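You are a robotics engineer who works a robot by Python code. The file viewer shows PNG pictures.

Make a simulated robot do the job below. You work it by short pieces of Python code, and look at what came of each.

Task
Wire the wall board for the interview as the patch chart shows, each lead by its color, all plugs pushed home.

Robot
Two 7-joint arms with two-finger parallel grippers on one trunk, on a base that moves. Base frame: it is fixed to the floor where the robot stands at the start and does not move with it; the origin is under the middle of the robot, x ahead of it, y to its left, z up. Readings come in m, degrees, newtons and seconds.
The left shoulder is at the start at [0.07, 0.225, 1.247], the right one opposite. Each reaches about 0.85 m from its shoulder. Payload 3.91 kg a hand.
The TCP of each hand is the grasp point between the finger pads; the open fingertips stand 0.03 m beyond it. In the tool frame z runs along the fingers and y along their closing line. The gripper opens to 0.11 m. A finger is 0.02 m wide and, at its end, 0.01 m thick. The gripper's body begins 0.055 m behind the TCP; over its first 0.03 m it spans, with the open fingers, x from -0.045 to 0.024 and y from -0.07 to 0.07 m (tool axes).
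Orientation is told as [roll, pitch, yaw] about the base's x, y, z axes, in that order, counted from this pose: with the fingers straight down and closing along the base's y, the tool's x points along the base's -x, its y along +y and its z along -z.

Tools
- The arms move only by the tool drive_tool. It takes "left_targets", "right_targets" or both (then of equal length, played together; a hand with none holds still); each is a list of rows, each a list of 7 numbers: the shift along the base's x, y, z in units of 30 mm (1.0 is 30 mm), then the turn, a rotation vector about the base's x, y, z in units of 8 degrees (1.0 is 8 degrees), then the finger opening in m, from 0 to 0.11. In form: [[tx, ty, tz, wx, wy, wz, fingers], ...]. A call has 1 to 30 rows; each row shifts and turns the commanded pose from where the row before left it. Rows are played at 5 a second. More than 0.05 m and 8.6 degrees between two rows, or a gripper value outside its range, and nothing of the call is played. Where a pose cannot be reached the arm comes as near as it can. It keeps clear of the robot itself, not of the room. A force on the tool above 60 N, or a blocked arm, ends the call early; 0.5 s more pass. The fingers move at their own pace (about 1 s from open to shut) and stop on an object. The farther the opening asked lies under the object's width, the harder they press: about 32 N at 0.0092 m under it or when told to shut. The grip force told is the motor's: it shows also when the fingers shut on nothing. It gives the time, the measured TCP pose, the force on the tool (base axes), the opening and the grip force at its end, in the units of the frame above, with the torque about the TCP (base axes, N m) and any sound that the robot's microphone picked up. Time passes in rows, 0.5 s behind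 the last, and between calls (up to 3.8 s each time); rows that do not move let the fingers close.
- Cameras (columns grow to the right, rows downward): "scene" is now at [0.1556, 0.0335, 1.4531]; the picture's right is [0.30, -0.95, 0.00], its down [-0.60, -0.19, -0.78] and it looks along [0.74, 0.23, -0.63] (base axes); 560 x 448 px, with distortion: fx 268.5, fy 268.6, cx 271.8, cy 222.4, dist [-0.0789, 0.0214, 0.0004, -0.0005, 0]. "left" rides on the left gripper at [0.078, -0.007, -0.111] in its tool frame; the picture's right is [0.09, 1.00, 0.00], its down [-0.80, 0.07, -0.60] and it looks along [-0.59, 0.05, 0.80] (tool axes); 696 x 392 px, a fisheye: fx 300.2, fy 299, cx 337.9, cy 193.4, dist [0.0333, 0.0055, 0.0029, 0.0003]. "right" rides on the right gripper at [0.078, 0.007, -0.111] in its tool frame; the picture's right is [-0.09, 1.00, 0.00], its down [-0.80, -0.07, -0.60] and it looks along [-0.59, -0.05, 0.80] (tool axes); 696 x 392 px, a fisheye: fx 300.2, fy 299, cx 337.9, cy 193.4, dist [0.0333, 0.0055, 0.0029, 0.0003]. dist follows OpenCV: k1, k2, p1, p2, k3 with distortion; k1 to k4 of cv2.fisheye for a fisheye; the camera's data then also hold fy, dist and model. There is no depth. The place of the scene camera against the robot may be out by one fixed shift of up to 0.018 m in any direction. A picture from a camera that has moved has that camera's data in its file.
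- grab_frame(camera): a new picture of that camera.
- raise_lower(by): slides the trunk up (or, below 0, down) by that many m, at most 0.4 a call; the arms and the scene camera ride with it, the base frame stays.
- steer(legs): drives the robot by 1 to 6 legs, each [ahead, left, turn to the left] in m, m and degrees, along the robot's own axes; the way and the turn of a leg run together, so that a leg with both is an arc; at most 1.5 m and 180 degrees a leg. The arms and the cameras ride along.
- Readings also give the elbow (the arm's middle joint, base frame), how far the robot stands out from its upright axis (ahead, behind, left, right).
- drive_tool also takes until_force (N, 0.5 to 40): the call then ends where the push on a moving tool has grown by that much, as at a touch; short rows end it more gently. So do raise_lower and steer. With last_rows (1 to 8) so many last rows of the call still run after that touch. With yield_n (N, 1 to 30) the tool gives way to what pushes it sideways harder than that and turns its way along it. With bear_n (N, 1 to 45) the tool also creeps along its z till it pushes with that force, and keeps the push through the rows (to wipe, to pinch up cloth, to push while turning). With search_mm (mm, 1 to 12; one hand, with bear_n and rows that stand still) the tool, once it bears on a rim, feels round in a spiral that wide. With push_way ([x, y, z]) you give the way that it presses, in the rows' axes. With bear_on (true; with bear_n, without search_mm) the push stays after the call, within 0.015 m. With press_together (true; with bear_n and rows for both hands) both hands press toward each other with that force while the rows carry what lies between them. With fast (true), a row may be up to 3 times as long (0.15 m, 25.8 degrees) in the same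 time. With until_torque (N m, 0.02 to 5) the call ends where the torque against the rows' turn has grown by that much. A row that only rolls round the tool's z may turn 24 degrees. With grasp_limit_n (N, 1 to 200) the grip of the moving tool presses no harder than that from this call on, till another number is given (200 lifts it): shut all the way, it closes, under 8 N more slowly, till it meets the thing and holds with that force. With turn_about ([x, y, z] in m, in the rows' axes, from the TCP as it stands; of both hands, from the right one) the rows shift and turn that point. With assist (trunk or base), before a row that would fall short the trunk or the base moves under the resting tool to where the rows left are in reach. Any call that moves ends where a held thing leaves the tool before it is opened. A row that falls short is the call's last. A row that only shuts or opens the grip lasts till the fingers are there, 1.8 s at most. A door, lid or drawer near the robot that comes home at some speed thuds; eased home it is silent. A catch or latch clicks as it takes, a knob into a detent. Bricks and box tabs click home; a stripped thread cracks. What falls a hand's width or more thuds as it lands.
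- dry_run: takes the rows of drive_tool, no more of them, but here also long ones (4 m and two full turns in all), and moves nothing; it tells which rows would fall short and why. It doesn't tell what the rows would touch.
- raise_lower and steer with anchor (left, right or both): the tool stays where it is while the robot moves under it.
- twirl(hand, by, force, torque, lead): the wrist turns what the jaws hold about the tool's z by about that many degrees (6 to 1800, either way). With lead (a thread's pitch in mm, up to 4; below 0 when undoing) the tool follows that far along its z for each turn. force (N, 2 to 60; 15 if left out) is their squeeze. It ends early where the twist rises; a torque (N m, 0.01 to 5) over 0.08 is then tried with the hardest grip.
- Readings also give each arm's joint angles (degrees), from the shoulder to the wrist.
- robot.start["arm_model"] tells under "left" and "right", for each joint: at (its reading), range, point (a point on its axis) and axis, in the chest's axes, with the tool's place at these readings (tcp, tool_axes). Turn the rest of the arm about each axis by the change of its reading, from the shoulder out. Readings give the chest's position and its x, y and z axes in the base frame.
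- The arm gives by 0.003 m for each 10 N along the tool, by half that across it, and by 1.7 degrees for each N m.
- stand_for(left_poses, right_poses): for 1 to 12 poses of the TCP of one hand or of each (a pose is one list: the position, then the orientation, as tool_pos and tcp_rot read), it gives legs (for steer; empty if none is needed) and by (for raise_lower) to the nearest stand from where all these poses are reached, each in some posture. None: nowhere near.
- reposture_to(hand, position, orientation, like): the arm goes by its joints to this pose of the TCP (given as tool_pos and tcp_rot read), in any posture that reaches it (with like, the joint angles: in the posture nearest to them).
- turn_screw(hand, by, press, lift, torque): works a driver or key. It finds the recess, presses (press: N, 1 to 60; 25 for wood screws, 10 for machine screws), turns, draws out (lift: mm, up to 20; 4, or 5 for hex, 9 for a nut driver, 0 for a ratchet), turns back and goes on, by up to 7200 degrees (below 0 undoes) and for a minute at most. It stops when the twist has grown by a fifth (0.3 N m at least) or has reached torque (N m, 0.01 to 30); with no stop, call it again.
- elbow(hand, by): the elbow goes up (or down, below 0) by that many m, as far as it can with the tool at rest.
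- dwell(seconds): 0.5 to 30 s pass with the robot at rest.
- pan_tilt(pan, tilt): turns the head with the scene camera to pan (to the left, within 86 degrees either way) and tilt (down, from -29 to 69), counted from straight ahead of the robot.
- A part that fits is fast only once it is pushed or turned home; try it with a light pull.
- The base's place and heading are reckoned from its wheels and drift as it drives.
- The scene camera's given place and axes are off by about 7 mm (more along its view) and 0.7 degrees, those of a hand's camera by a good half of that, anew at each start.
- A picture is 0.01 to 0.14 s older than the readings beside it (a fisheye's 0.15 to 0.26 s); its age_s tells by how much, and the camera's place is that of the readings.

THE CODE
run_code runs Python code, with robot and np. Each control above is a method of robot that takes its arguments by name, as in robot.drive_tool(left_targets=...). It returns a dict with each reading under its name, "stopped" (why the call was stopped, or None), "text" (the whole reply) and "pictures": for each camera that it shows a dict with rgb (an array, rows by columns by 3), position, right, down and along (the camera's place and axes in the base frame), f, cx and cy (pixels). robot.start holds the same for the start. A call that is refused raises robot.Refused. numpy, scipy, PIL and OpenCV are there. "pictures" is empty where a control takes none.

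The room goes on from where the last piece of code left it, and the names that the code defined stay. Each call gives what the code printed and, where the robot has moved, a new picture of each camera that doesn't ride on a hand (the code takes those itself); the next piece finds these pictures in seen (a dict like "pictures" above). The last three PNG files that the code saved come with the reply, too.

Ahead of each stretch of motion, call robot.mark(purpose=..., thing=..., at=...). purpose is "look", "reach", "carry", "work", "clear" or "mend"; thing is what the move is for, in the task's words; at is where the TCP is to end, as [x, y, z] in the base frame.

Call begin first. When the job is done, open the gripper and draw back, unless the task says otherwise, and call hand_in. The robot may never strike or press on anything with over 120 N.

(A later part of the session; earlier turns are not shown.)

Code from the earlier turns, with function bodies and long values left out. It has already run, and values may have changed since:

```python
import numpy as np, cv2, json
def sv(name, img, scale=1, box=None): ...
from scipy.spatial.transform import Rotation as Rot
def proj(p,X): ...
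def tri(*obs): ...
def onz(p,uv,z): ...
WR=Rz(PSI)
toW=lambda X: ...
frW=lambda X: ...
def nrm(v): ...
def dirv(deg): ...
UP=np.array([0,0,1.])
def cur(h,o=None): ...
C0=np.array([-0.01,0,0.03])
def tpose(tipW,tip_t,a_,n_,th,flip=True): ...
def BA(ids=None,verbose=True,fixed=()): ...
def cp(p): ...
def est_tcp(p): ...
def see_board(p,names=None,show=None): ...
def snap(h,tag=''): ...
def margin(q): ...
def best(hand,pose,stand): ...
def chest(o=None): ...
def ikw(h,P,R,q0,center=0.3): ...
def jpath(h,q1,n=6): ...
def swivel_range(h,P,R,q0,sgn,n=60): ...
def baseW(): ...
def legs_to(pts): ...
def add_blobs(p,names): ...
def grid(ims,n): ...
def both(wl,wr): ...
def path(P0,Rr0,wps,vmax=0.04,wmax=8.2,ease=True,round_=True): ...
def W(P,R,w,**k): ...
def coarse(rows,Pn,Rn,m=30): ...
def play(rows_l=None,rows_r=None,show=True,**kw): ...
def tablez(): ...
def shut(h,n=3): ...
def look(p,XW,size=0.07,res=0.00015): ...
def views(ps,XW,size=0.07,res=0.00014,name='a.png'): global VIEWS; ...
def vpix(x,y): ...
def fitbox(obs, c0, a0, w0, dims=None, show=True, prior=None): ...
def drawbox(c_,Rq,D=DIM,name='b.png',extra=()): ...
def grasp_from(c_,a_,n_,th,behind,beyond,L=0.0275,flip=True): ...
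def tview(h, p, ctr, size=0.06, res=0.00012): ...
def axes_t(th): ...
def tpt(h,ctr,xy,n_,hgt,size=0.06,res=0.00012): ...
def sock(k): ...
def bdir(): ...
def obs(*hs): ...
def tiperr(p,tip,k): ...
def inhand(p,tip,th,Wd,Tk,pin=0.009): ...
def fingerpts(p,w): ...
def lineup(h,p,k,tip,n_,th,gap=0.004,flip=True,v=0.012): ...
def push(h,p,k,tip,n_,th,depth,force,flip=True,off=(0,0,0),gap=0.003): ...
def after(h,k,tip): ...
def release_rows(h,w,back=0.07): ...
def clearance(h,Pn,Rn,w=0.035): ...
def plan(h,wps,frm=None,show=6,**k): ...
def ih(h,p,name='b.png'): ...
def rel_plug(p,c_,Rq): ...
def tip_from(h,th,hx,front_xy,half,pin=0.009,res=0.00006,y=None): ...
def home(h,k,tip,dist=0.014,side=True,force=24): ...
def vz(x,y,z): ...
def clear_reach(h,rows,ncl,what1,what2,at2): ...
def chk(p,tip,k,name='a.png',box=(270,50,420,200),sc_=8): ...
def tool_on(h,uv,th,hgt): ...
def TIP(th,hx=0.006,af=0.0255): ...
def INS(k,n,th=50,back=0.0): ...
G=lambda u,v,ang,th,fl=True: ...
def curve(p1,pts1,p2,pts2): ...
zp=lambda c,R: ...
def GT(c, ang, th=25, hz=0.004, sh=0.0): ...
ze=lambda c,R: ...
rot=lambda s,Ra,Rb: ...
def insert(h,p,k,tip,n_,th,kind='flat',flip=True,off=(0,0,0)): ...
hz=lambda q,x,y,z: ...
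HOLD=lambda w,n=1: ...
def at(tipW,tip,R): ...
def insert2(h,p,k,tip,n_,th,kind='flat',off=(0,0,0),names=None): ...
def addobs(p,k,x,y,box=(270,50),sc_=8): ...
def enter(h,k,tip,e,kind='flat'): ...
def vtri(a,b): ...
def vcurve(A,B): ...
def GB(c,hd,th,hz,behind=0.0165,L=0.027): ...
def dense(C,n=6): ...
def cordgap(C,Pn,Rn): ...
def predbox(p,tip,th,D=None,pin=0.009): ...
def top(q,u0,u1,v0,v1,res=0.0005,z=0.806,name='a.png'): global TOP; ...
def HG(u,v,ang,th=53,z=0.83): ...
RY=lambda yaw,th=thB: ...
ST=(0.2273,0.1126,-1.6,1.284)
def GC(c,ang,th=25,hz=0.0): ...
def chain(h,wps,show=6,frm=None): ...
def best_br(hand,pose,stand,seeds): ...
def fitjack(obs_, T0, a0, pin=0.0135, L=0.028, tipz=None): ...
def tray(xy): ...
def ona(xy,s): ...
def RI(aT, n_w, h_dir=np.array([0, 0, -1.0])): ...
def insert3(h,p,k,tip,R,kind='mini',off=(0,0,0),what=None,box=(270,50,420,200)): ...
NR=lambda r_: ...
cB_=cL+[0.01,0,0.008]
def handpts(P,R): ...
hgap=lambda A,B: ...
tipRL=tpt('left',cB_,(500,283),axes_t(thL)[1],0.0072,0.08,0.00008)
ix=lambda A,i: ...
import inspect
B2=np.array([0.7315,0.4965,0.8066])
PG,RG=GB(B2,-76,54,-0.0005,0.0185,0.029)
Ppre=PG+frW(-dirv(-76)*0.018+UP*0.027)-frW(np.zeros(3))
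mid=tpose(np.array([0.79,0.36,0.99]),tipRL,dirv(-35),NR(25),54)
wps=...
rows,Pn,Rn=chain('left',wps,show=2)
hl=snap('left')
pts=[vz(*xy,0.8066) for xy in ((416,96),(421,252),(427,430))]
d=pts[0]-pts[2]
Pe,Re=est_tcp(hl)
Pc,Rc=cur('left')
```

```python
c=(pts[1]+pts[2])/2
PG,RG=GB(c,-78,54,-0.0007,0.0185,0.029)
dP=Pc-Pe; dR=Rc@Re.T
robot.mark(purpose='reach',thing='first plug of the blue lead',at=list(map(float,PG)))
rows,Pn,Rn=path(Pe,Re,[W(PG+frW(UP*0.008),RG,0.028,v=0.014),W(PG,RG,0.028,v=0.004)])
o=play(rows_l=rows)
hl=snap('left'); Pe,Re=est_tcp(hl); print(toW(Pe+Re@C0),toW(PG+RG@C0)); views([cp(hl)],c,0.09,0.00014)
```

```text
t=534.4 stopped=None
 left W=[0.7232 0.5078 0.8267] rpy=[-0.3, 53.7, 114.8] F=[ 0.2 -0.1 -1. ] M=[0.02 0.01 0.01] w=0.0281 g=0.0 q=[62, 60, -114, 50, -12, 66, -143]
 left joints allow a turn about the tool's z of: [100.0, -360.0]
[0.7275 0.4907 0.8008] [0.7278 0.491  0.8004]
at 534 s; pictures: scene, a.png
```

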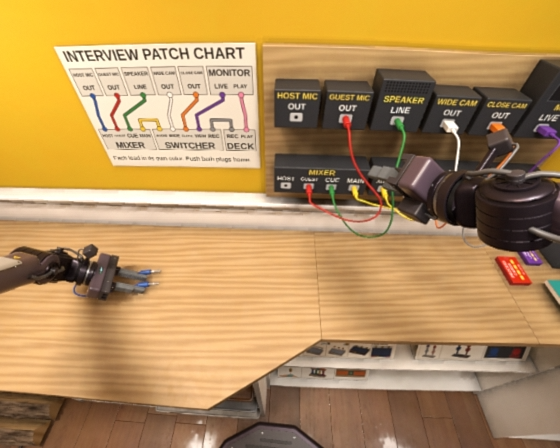

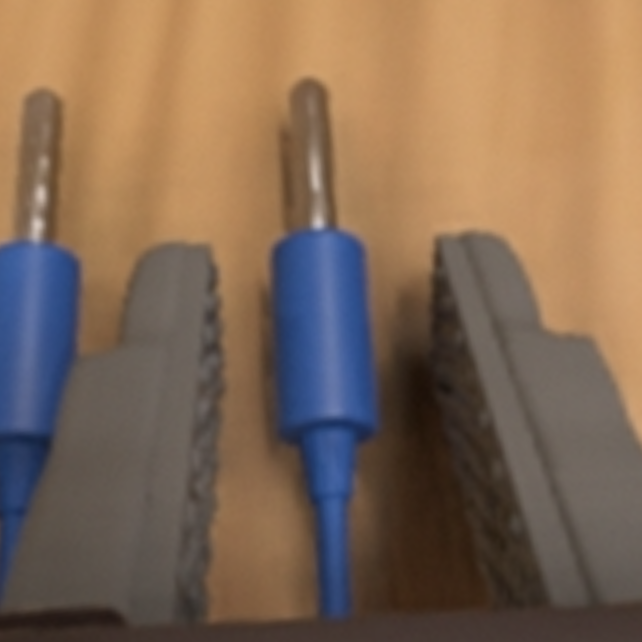

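```python
o=play(rows_l=[[0,0,-0.0009/0.03,0,0,0,0.028]]+HOLD(0.0,3))
hl=snap('left'); Pe,Re=est_tcp(hl); print(toW(Pe+Re@C0)); Rw=WR.T@Re; thL=np.degrees(np.arccos(-Rw[2,2])); print(thL)
sv('b.png',tview('left',hl,cB_,0.08,0.00008)[0])
```

```text
t=536.3 stopped=None
 left W=[0.7233 0.5077 0.8268] rpy=[-0.4, 53.8, 114.8] F=[1.6 0.8 3.2] M=[ 0.01 -0.03  0.01] w=0.0125 g=31.8 q=[62, 59, -114, 50, -12, 66, -143]
 left joints allow a turn about the tool's z of: [100.0, -360.0]
[0.7269 0.4902 0.8005]
53.798516129158166
at 536 s; pictures: scene, b.png
```

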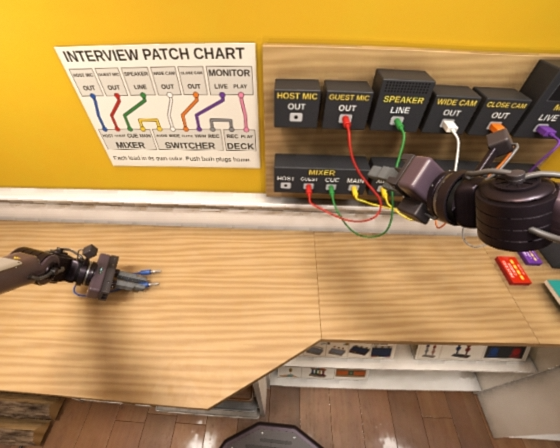

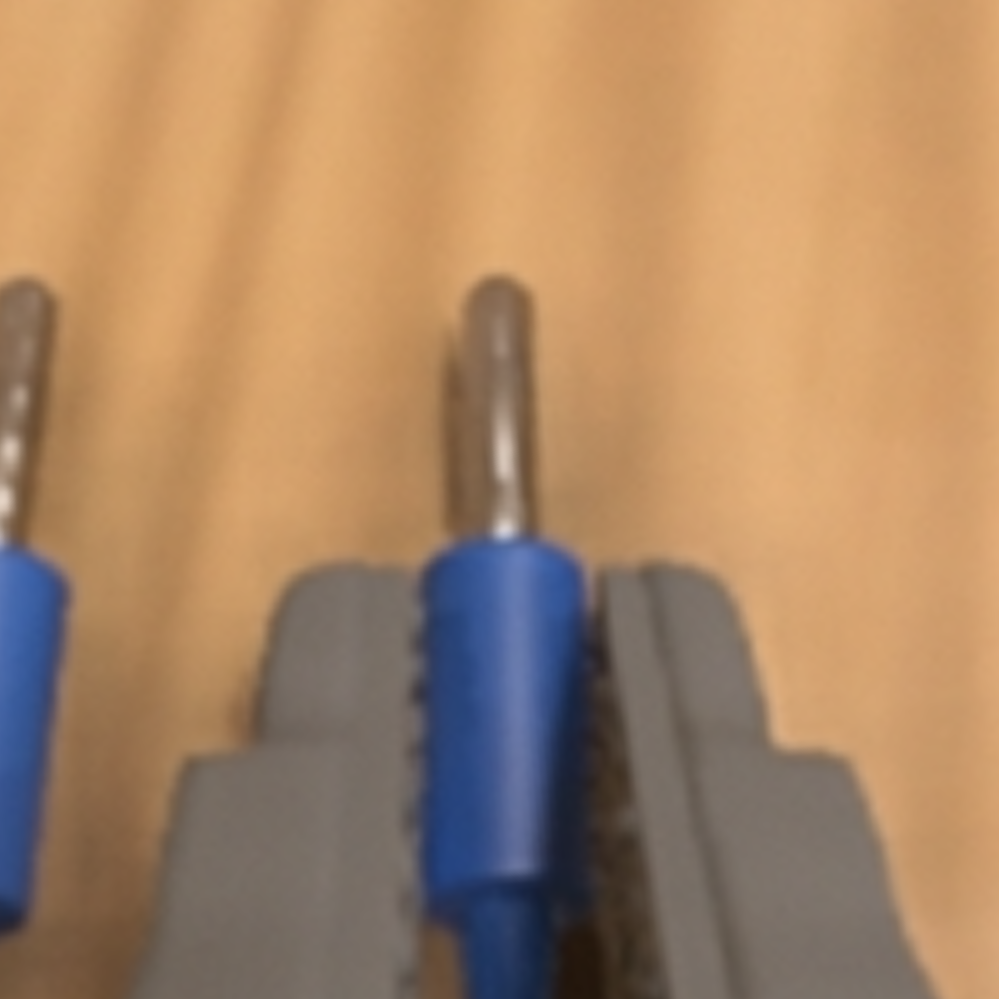

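```python
tipB1=tpt('left',cB_,(497,279),axes_t(thL)[1],0.007,0.08,0.00008); print(tipB1,tipRL)
k='hostmic'; aW=bdir()
PB,RB1=tpose(sock(k)-0.018*aW,tipB1,aW,NR(45),thL)
Pc,Rc=cur('left'); Pe,Re=est_tcp(hl)
m1=tpose(np.array([0.76,0.37,0.98]),tipB1,dirv(-55),NR(12),thL)
m2=tpose(np.array([0.81,0.18,1.19]),tipB1,dirv(-15),NR(38),thL)
m3=tpose(sock(k)-0.05*aW+np.array([0,0.01,0.003]),tipB1,aW,NR(45),thL)
wps=[W(Pe+frW(UP*0.03),Re,0.0,v=0.018),W(*m1,0.0),W(*m2,0.0),W(*m3,0.0,v=0.03),W(PB,RB1,0.0,v=0.014)]
rows,Pn,Rn=chain('left',wps,show=2,frm=(Pe,Re)); clearance('left',Pn,Rn,0.013)
print([hgap((P,R),cur('right')) for P,R in zip(Pn[-5:],Rn[-5:])])
```

```text
[0.0225 0.0003 0.0626] [0.0223 0.0005 0.0621]
20 every row is in reach
0 [  62   59 -116   49   -7   67 -139] 0.0 elb [0.46 0.57 1.2 ]
2 [  72   65 -121   60  -10   63 -138] 0.0 elb [0.44 0.59 1.23]
4 [  74   78 -107   83  -24   47 -133] 0.0 elb [0.39 0.62 1.26]
6 [  68   87  -90  100  -27   32 -117] 0.0 elb [0.34 0.63 1.27]
8 [ 62  89 -78 112 -24  22 -97] 0.0 elb [0.33 0.63 1.28]
10 [ 61  88 -69 121 -26  10 -76] 0.0 elb [0.34 0.63 1.28]
12 [ 63  80 -61 127 -34  -4 -55] 0.0 elb [0.38 0.62 1.26]
14 [ 70  66 -56 128 -48 -18 -33] 0.0 elb [0.44 0.59 1.25]
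16 [ 75  52 -60 124 -54 -33 -20] 0.0 elb [0.5  0.55 1.24]
18 [ 80  40 -64 117 -58 -42 -11] 0.0 elb [0.55 0.5  1.25]
20 [ 81  38 -66 111 -53 -41 -15] 0.0 elb [0.55 0.49 1.25]
clear: body-board 0.107 (row 20), fingers-board 0.055, body-table 0.022, fingers-table 0.000
[np.float64(0.143), np.float64(0.124), np.float64(0.116), np.float64(0.118), np.float64(0.121)]
at 536 s; pictures: scene
```

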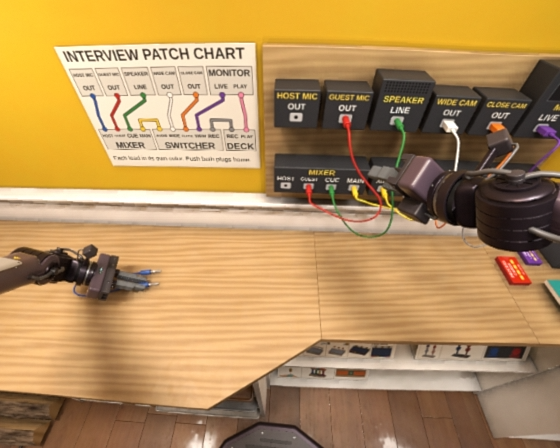

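```python
robot.mark(purpose='carry',thing='first plug of the blue lead to HOST MIC OUT',at=list(map(float,PB)))
o=play(rows_l=rows+HOLD(0.0))
hl,hr=obs('left','right'); sc=snap('scene'); print(tiperr(hl,tipB1,k)); chk(hl,tipB1,k,box=(260,30,410,180)); sv('b.png',hr['rgb'],2); sv('c.png',tview('left',hl,cB_,0.08,0.00008)[0])
```

```text
t=541.5 stopped=None
 left W=[0.8222 0.1025 1.2264] rpy=[59.6, 34.7, -122.0] F=[-1.   0.6 -0.2] M=[ 0.01 -0.   -0.04] w=0.0125 g=32.0 q=[99, 41, -87, 113, -46, -36, -5]
 left joints allow a turn about the tool's z of: [200.0, -270.0]
[['host', 'hostmic'], ['host', 'hostmic']]
[-0.0171  0.     -0.0014]
at 542 s; pictures: scene, a.png, b.png, c.png
```

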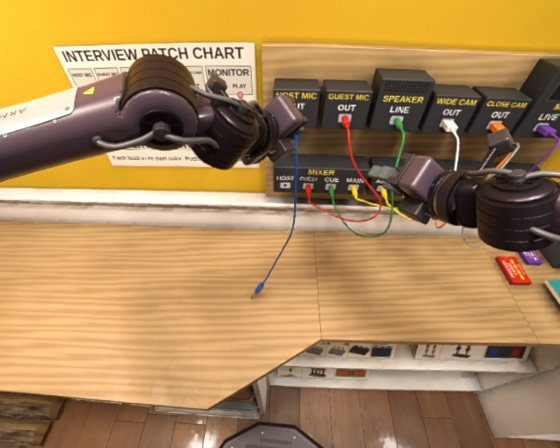

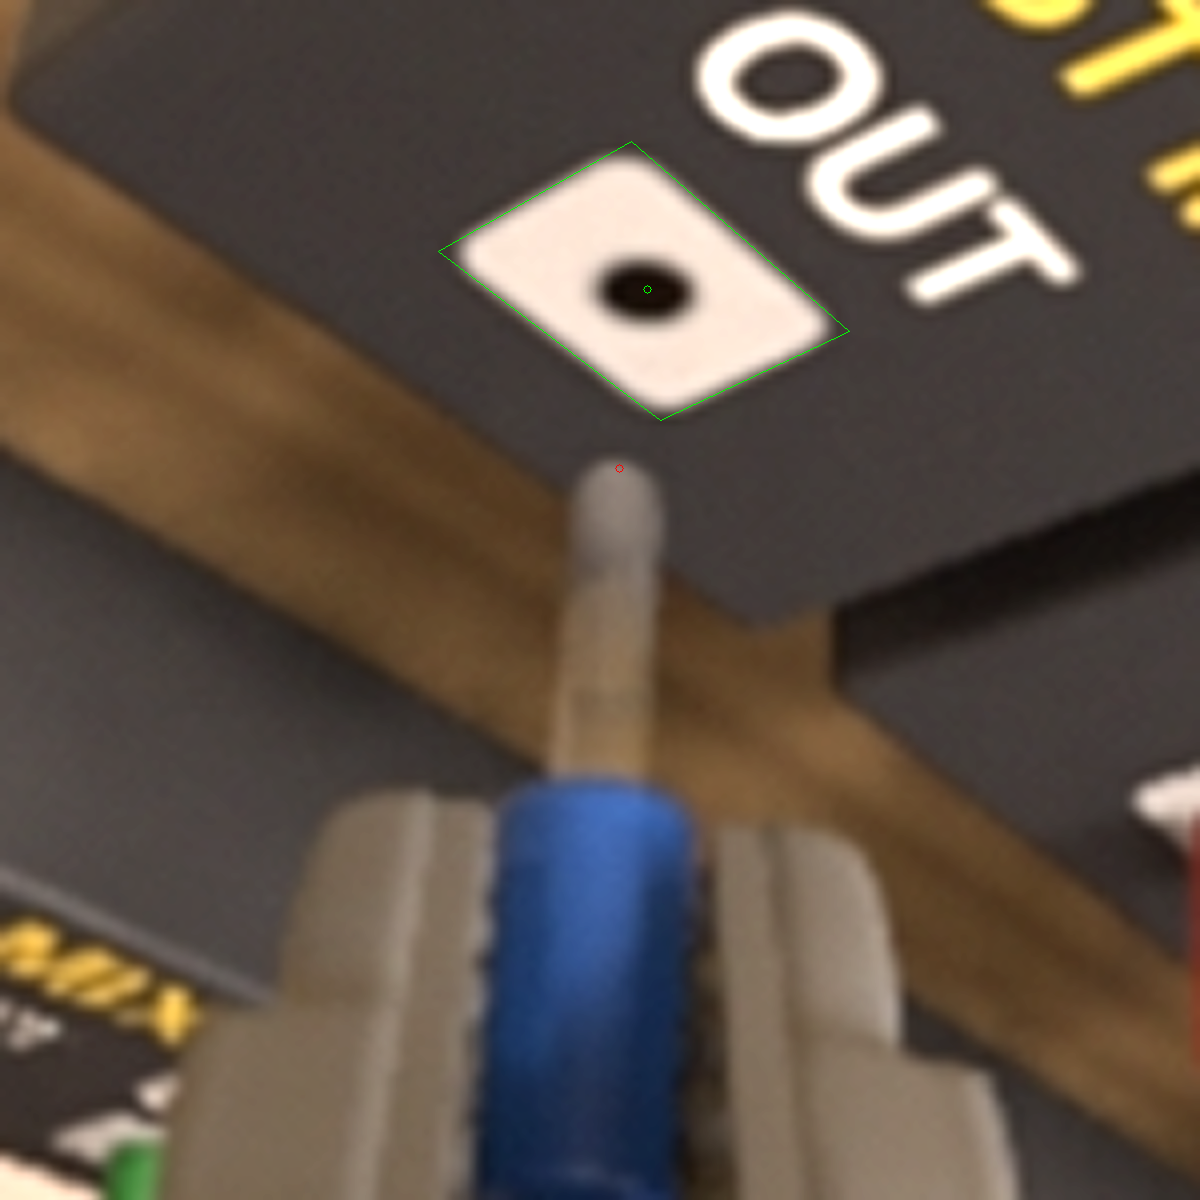

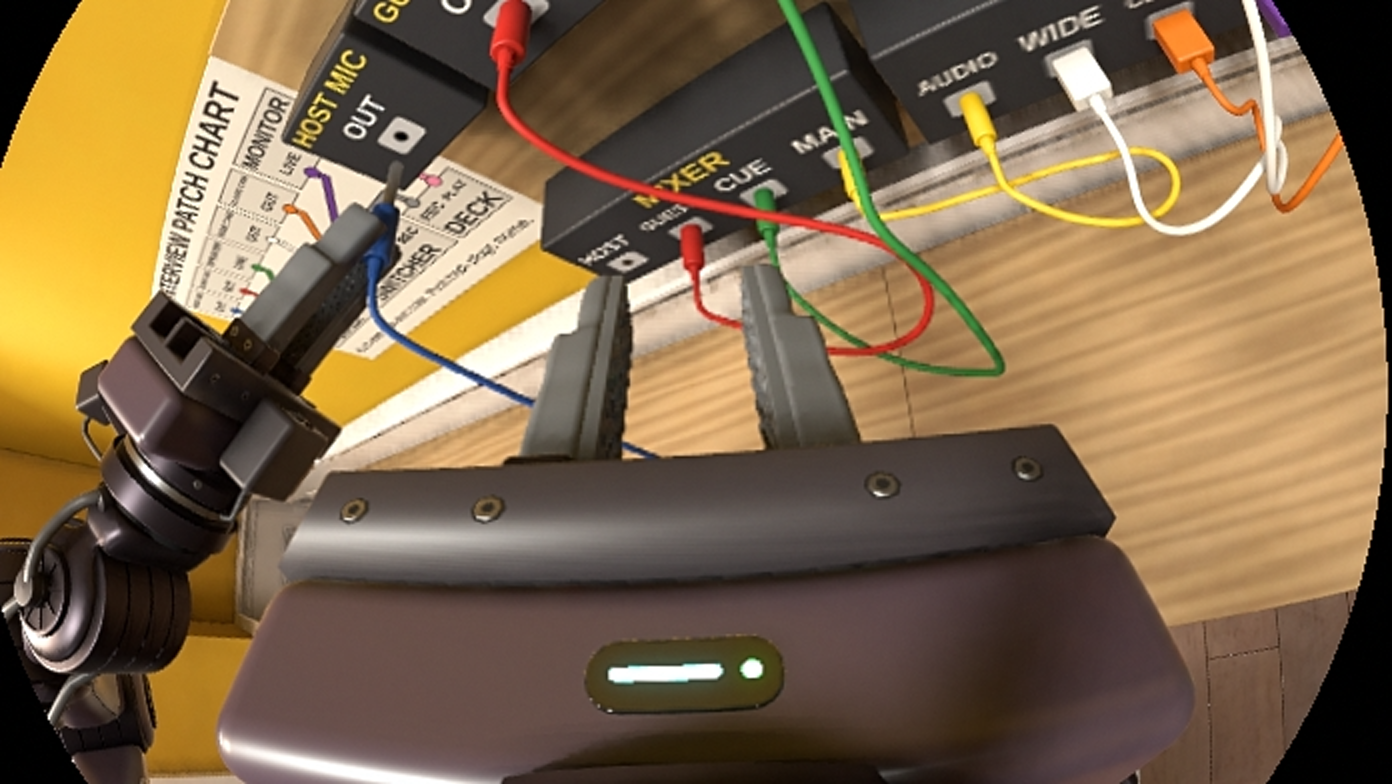

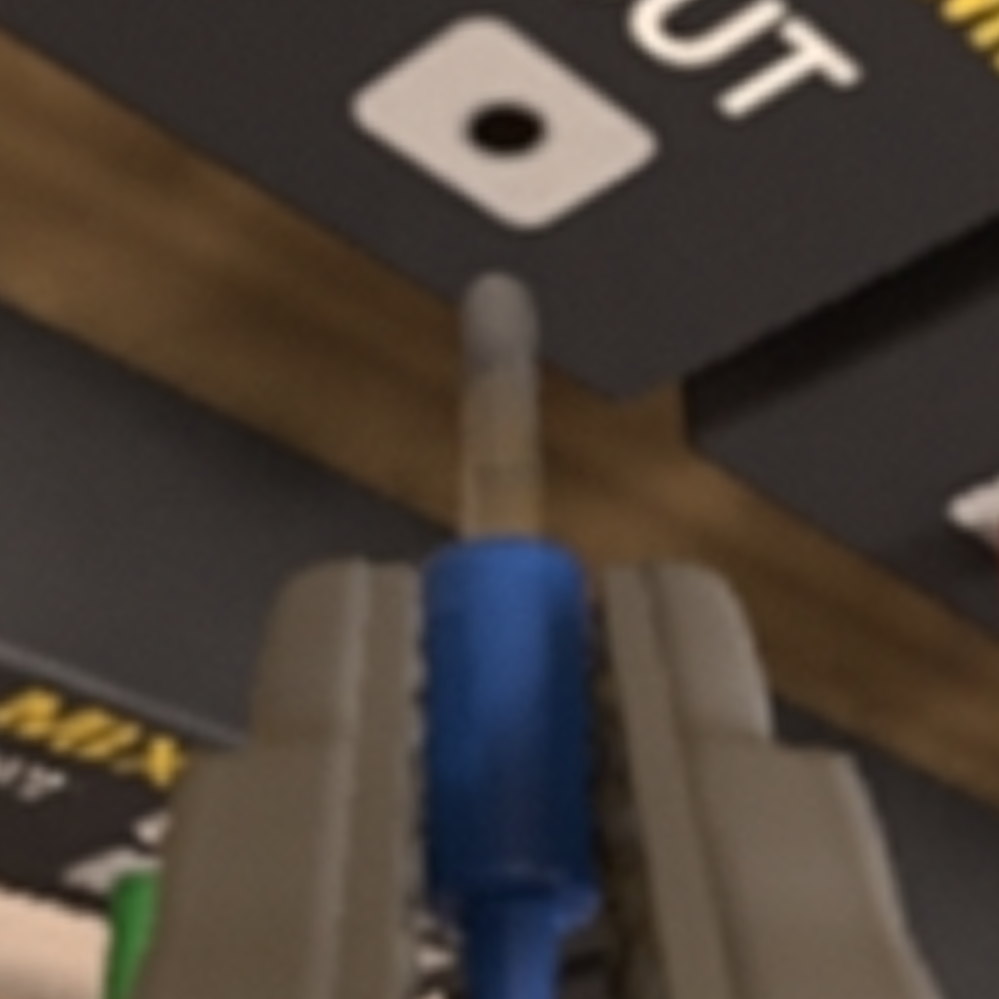

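```python
Pe,Re=est_tcp(hl); T=Pe+Re@tipB1; q=cp(hr); a_=Re@axes_t(thL)[0]
x0,y0,x1,y1=160,45,240,145; s=12
im=cv2.resize(hr['rgb'][y0:y1,x0:x1],None,fx=s,fy=s,interpolation=cv2.INTER_CUBIC).copy()
f=lambda X:tuple(np.round((proj(q,X)-[x0,y0]+.5)*s-.5).astype(int).tolist())
for d in (0,0.01,0.02,0.0295,0.045,0.0585): cv2.circle(im,f(T-a_*d),4,(255,0,0),1)
cv2.circle(im,f(frW(sock(k))),4,(0,255,0),1); sv('a.png',im)
```

```text
at 542 s; pictures: a.png
```

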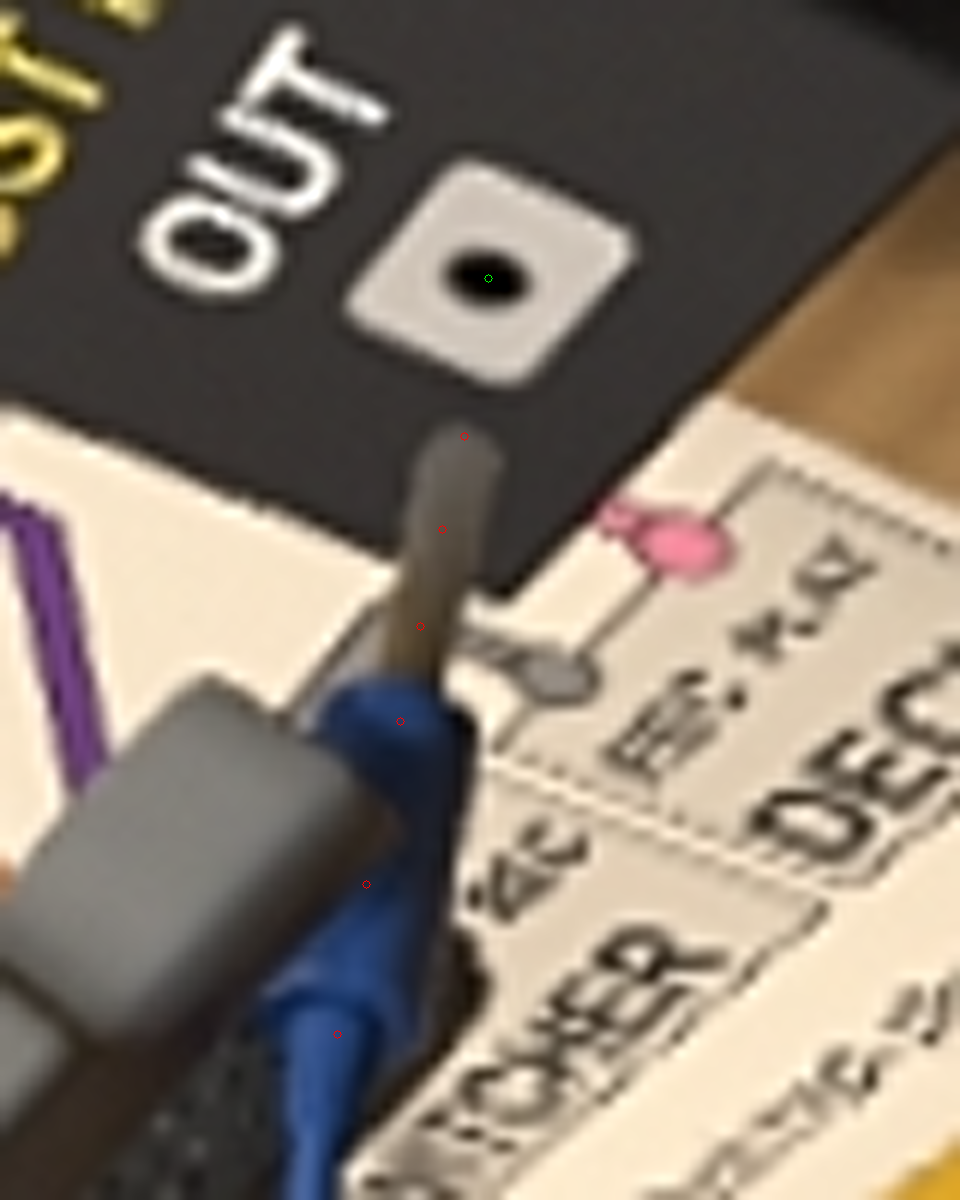

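```python
hl=insert3('left',hl,'hostmic',tipB1,RB1,'big',what='blue plug into HOST MIC OUT',box=(260,30,410,180))
```

```text
lined up [-0.0053 -0.0002 -0.0005]
t=547.2 stopped=stopped in row 17 (left hand): the force on the tool changed by as much as was asked; the commanded pose now lies on the row's line, as far along as the tool got
 left W=[0.8579 0.1037 1.2283] rpy=[59.5, 34.7, -122.1] F=[-0.7  0.1 -0.3] M=[ 0.01  0.06 -0.03] w=0.0125 g=32.3 q=[100, 39, -89, 105, -42, -32, -10]
 left joints allow a turn about the tool's z of: [200.0, -280.0] | stopped in row 17 (left hand): the force on the tool changed by as much as was asked; the commanded pose now lies on the row's line, as far along as the tool got
[]
tip err [ 0.0183  0.001  -0.    ]
t=549.2 stopped=None
 left W=[0.87   0.1025 1.2295] rpy=[59.0, 34.8, -122.5] F=[-13.5   2.   -2.1] M=[ 0.04  0.18 -0.07] w=0.0125 g=31.8 q=[100, 37, -89, 102, -41, -30, -12]
 left joints allow a turn about the tool's z of: [190.0, -280.0] | heard: snap
t=550.6 stopped=None
 left W=[0.8699 0.1023 1.2292] rpy=[59.5, 34.9, -121.9] F=[ 1.8 -0.6 -0.3] M=[-0.02  0.07 -0.13] w=0.0125 g=32.1 q=[99, 38, -88, 103, -41, -31, -11]
 left joints allow a turn about the tool's z of: [190.0, -280.0]
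[]
tip err [0.0305 0.001  0.0008]
at 551 s; pictures: scene, b.png, a.png
```

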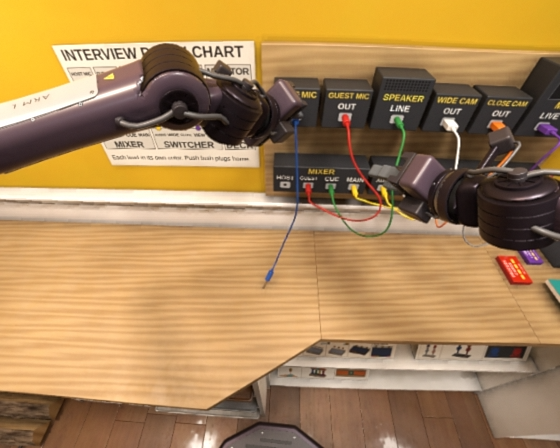

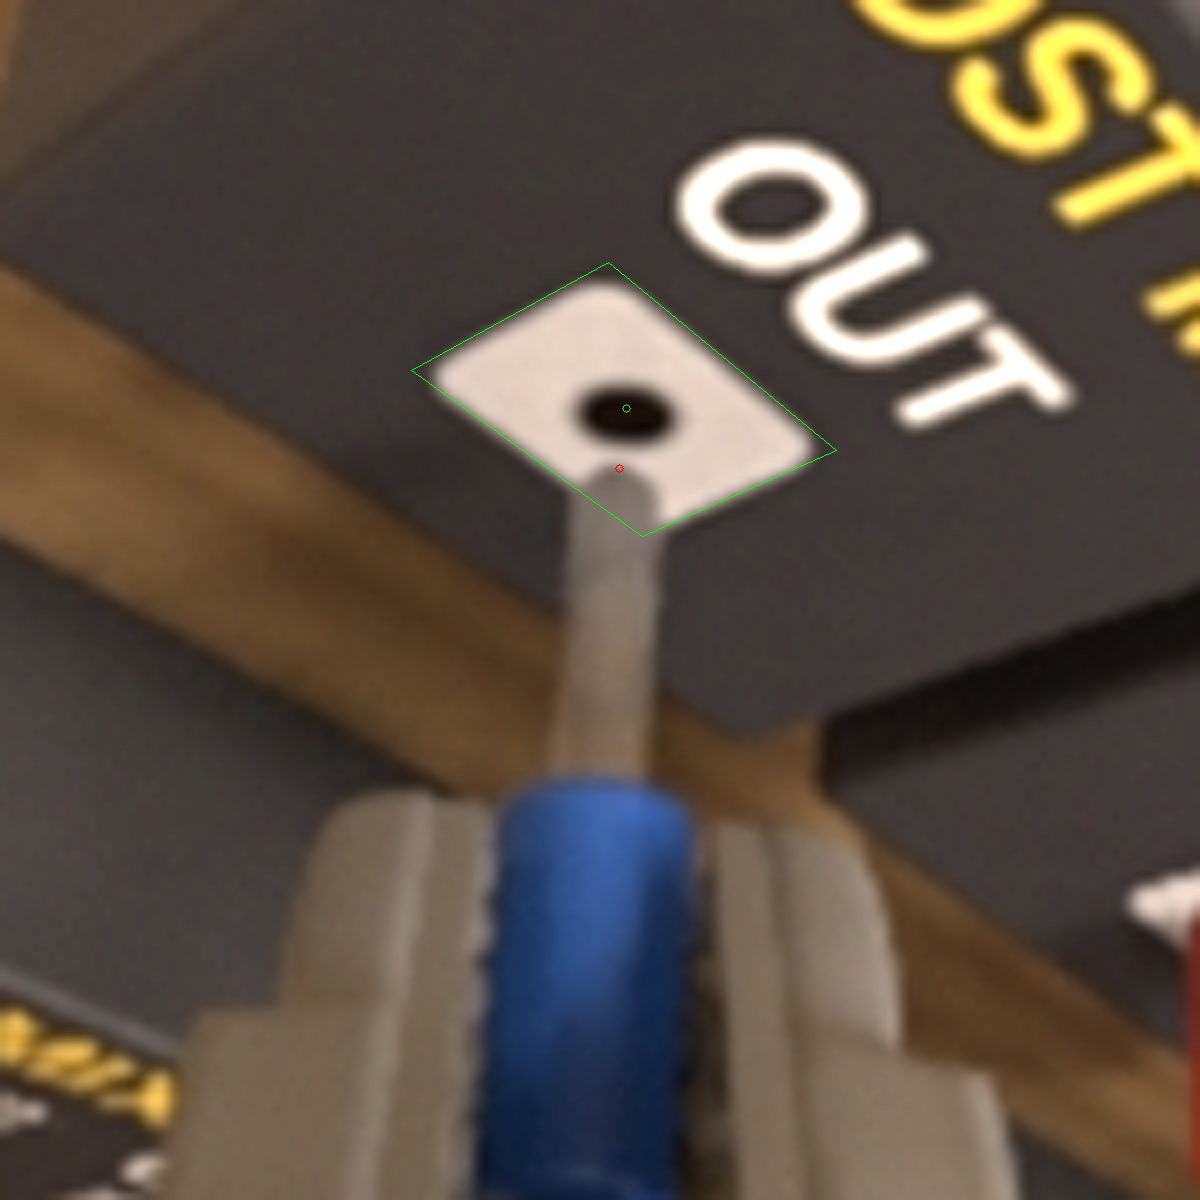

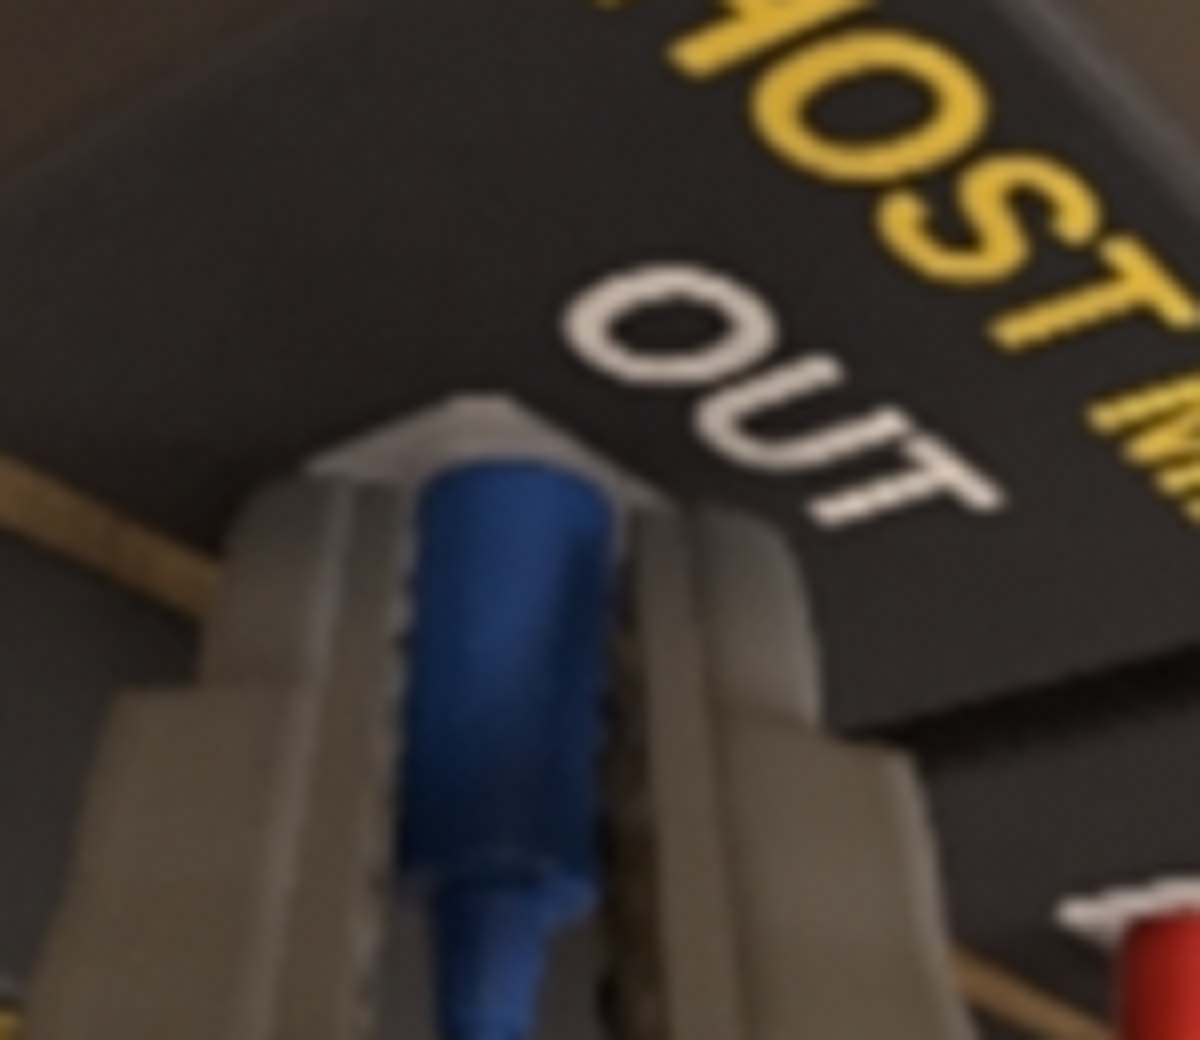

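```python
sc=snap('scene'); hl=snap('left'); hr=snap('right')
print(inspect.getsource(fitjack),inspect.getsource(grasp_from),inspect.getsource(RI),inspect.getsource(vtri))
print(toW(onz(cp(sc),(263.5,288),0.803)))
sv('a.png',sc['rgb'],8,(235,200,325,305)); sv('b.png',np.vstack([hl['rgb'],hr['rgb']]),2)
```

```text
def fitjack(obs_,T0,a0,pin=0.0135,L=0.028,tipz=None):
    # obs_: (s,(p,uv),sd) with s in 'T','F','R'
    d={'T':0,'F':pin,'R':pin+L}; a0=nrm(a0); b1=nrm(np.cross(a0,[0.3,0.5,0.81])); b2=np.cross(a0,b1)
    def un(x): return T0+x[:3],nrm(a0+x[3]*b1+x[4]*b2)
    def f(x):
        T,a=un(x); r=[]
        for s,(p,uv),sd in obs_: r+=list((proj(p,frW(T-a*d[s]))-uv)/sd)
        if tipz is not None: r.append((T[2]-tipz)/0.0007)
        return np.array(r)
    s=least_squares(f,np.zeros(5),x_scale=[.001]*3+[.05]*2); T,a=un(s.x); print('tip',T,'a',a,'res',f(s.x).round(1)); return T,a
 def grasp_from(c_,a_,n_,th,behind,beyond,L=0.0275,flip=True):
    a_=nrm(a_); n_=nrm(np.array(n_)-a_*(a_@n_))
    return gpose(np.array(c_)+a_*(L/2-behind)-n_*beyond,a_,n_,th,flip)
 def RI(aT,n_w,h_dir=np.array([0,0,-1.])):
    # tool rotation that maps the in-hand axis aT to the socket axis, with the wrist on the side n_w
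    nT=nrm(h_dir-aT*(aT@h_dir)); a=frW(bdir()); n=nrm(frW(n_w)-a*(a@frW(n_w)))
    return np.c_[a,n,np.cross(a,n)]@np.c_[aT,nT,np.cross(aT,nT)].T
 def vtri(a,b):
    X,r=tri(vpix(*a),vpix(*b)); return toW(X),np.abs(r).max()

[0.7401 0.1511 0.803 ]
at 551 s; pictures: a.png, b.png
```

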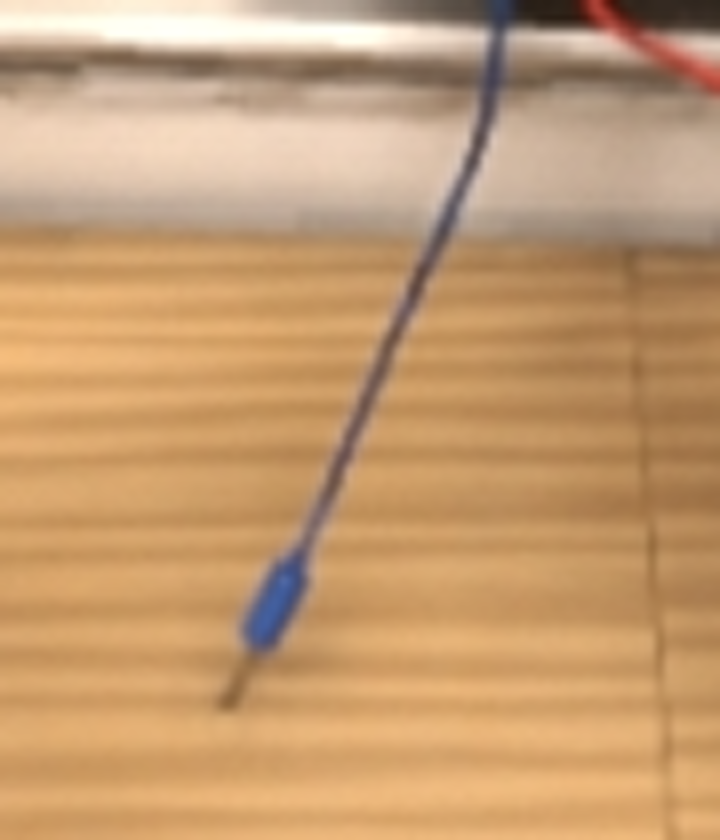

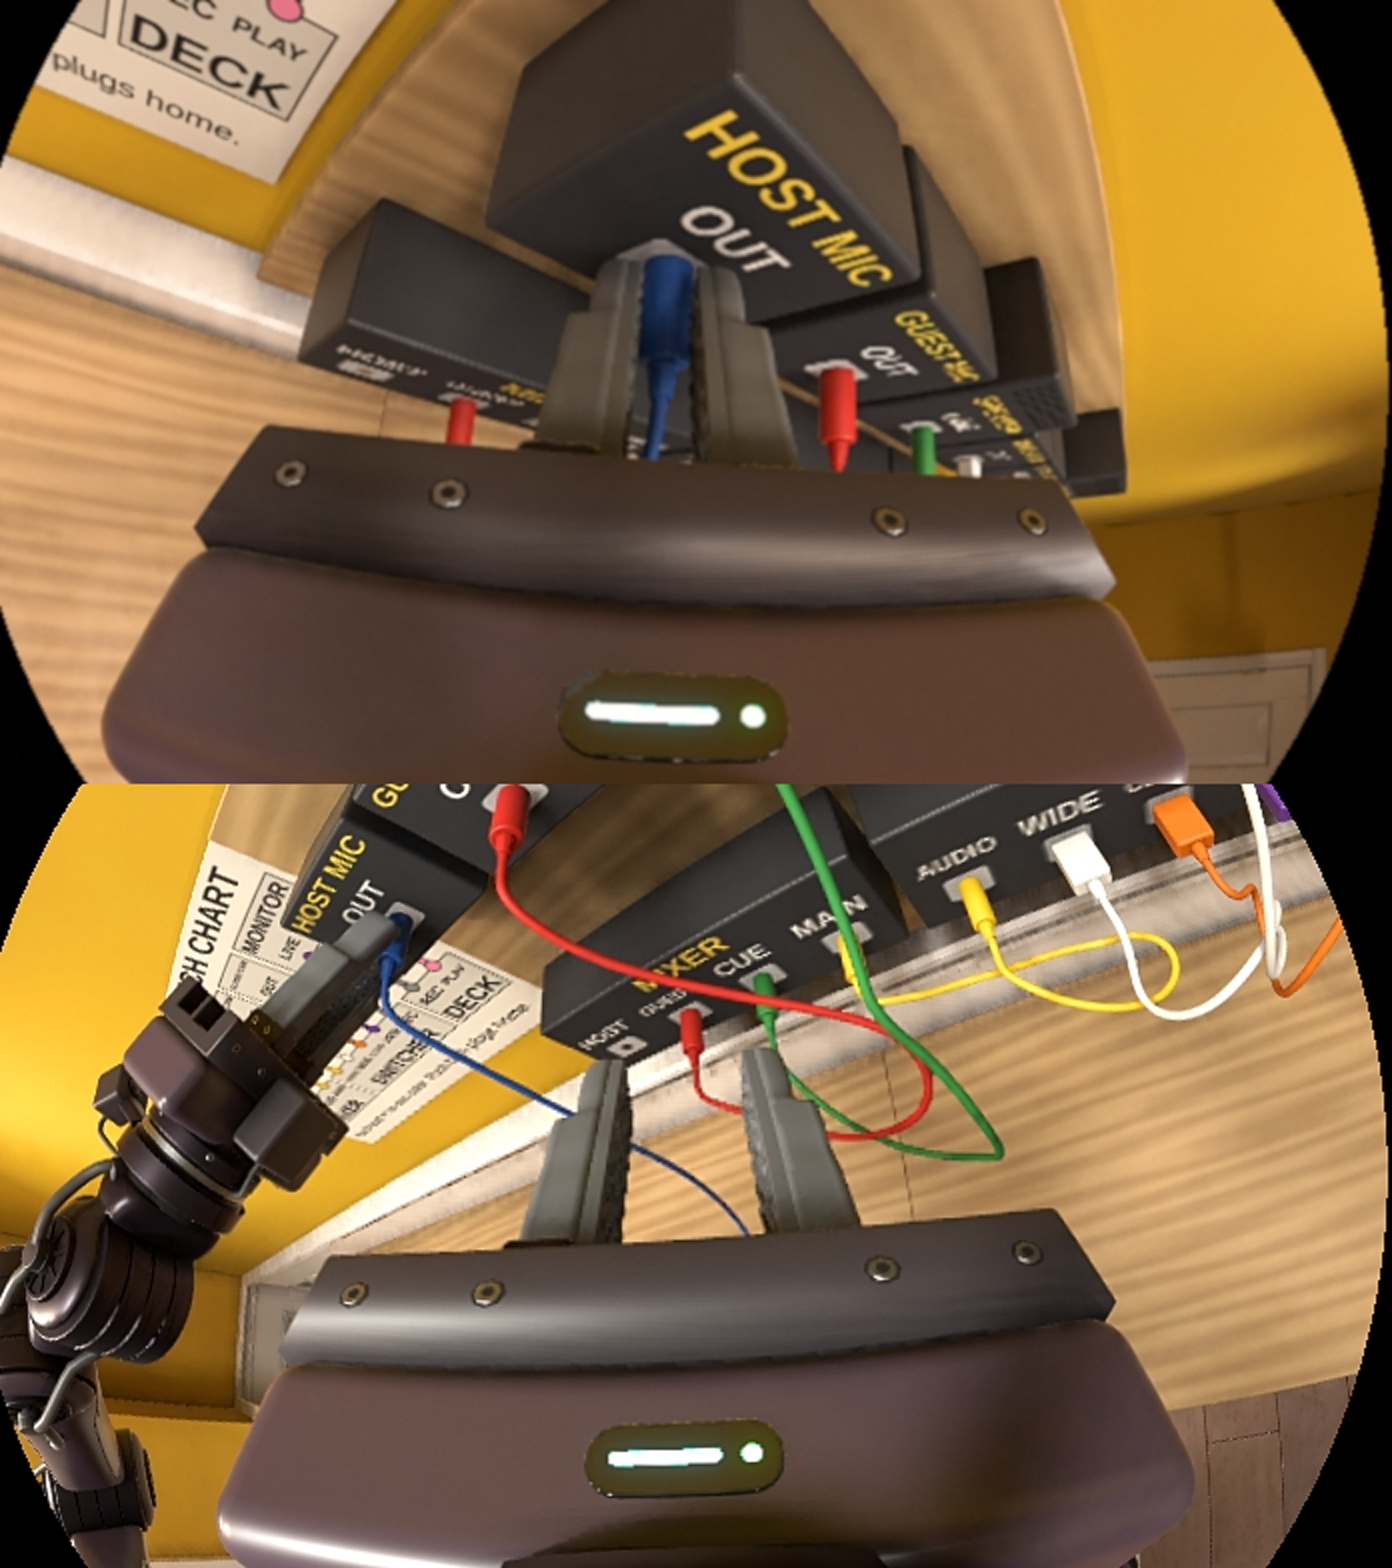

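```python
qs=cp(sc); px=lambda x,y:(qs,np.array([235+(x+.5)/8-.5,200+(y+.5)/8-.5]))
obs_sc=[('T',px(226,710),0.5),('F',px(258,645),0.5),('R',px(291,568),0.5)]
T2,a2=fitjack(obs_sc,np.array([0.74,0.151,0.803]),np.array([-0.52,0.38,-0.77]),pin=0.0295,L=0.029,tipz=0.8035)
# cord by triangulation with the right camera
qr=cp(hr)
rc=np.array([(388,975),(387,1005),(400,1025),(450,1052),(510,1082),(570,1112),(635,1148),(690,1178),(725,1205),(748,1233)],float); rc=np.c_[rc[:,0]/2,(rc[:,1]-784)/2]
scp=np.array([(297,124),(297.5,150),(297.6,180),(297.5,200),(296,213),(293,224),(288,234),(283,245),(278,257),(273,268)],float)
sd_=dense(np.c_[scp,np.zeros(len(scp))]/100)[:,:2]*100
BC=[]
for uv in rc:
    res=[(np.abs(tri((qr,uv),(qs,s))[1]).max(),i) for i,s in enumerate(sd_)]; e,i=min(res); X=toW(tri((qr,uv),(qs,sd_[i]))[0]); print(X,round(e,4)); BC.append(X)
print('plug rear',T2-a2*0.0585)
```

```text
tip [0.7381 0.1528 0.8035] a [-0.483   0.3552 -0.8003] res [-0.   0.4  0.1 -0.9 -0.   0.5  0. ]
[0.8647 0.0856 1.2151] 0.3
[0.8491 0.0856 1.2135] 1.3
[0.8399 0.0847 1.204 ] 0.1
[0.8331 0.0825 1.1754] 1.2
[0.8287 0.0802 1.1432] 0.7
[0.8223 0.0777 1.1053] 0.5
[0.8128 0.0756 1.0577] 0.2
[0.8072 0.0799 1.0036] 0.4
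[0.8027 0.096  0.944 ] 0.2
[0.7912 0.1119 0.892 ] 0.0
plug rear [0.7663 0.1321 0.8503]
at 551 s; pictures: none, as the robot has not moved
```

```python
BCd=np.array(BC+[T2-a2*0.0585-a2*0.012])
c2=T2-a2*(0.0295+0.0145)
n0=nrm(UP-a2*(a2@UP)); nl=np.cross(n0,a2); print(n0,nl)
k='host'
for th in (54,45):
  for ph in (-90,-60,-45,-30,-15,0,15,30,45,60):
    n_=np.cos(np.radians(ph))*n0+np.sin(np.radians(ph))*nl
    P_,R_=grasp_from(c2,a2,n_,th,0.0185,0.007,L=0.029)
    PI,RI_=tpose(sock(k)-0.018*aW,tipB1,aW,NR(58),th)
    print(th,ph,'hand dir',np.round(-WR.T@R_[:,2],2),'x',np.round(WR.T@R_[:,0],2),best('left',(P_,R_),ST),'cord',cordgap(BCd[:-1],[P_],[R_]),'rot %.0f'%np.degrees(Rot.from_matrix(RI_@R_.T).magnitude()))
```

```text
[-0.6448  0.4741  0.5996] [-0.5924 -0.8057 -0.    ]
54 -90 hand dir [0.74 0.19 0.65] x [ 0.2   0.86 -0.47] (-99, None) cord [0.033] rot 122
54 -60 hand dir [0.5  0.26 0.82] x [-0.13  0.97 -0.23] (7, [49, -15, 20, 30, -22, -107, -58]) cord [0.032] rot 119
54 -45 hand dir [0.37 0.24 0.9 ] x [-0.31  0.94 -0.13] (12, [81, -4, -133, 32, -61, 55, 64]) cord [0.031] rot 119
54 -30 hand dir [0.24 0.19 0.95] x [-0.5   0.87 -0.05] (11, [79, 5, -107, 44, -72, 22, 72]) cord [0.027] rot 120
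54 -15 hand dir [0.11 0.1  0.99] x [-0.66  0.75 -0.  ] (10, [25, -12, -15, 70, 19, -102, -46]) cord [0.023] rot 123
54 0 hand dir [ 0.01 -0.01  1.  ] x [-0.81  0.59  0.01] (14, [24, -8, -25, 74, 18, -100, -27]) cord [0.019] rot 126
54 15 hand dir [-0.07 -0.14  0.99] x [-0.91  0.41 -0.  ] (15, [24, -5, -28, 75, -8, -100, 13]) cord [0.018] rot 130
54 30 hand dir [-0.11 -0.28  0.95] x [-0.98  0.22 -0.05] (13, [29, -2, -40, 72, -3, -101, 29]) cord [0.017] rot 136
54 45 hand dir [-0.12 -0.43  0.9 ] x [-0.99  0.02 -0.13] (10, [34, -3, -49, 66, 2, -104, 42]) cord [0.019] rot 142
54 60 hand dir [-0.1  -0.56  0.82] x [-0.96 -0.16 -0.23] (7, [39, -7, -55, 56, 1, -107, 59]) cord [0.022] rot 148
45 -90 hand dir [0.76 0.32 0.57] x [ 0.08  0.82 -0.57] (-99, None) cord [0.041] rot 122
45 -60 hand dir [0.48 0.41 0.78] x [-0.21  0.91 -0.35] (6, [45, -16, 29, 36, -22, -108, -61]) cord [0.041] rot 119
45 -45 hand dir [0.32 0.39 0.87] x [-0.37  0.89 -0.27] (21, [79, 7, -115, 41, -63, 42, 60]) cord [0.041] rot 119
45 -30 hand dir [0.16 0.32 0.93] x [-0.53  0.83 -0.2 ] (16, [73, 17, -95, 57, -67, 13, 72]) cord [0.04] rot 120
45 -15 hand dir [0.01 0.22 0.98] x [-0.67  0.72 -0.16] (15, [70, 20, -88, 67, -69, -6, 88]) cord [0.04] rot 123
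45 0 hand dir [-0.11  0.08  0.99] x [-0.8   0.59 -0.14] (15, [16, -8, -21, 83, 14, -93, -26]) cord [0.04] rot 126
45 15 hand dir [-0.21 -0.07  0.98] x [-0.89  0.43 -0.16] (22, [20, 0, -36, 83, 20, -93, -8]) cord [0.039] rot 130
45 30 hand dir [-0.26 -0.25  0.93] x [-0.95  0.26 -0.2 ] (19, [26, 4, -44, 80, -9, -95, 37]) cord [0.038] rot 136
45 45 hand dir [-0.28 -0.42  0.87] x [-0.96  0.09 -0.27] (14, [33, 3, -57, 73, 0, -100, 48]) cord [0.039] rot 142
45 60 hand dir [-0.25 -0.58  0.78] x [-0.93 -0.07 -0.35] (9, [39, -2, -65, 62, 5, -105, 60]) cord [0.039] rot 148
at 551 s; pictures: none, as the robot has not moved
```

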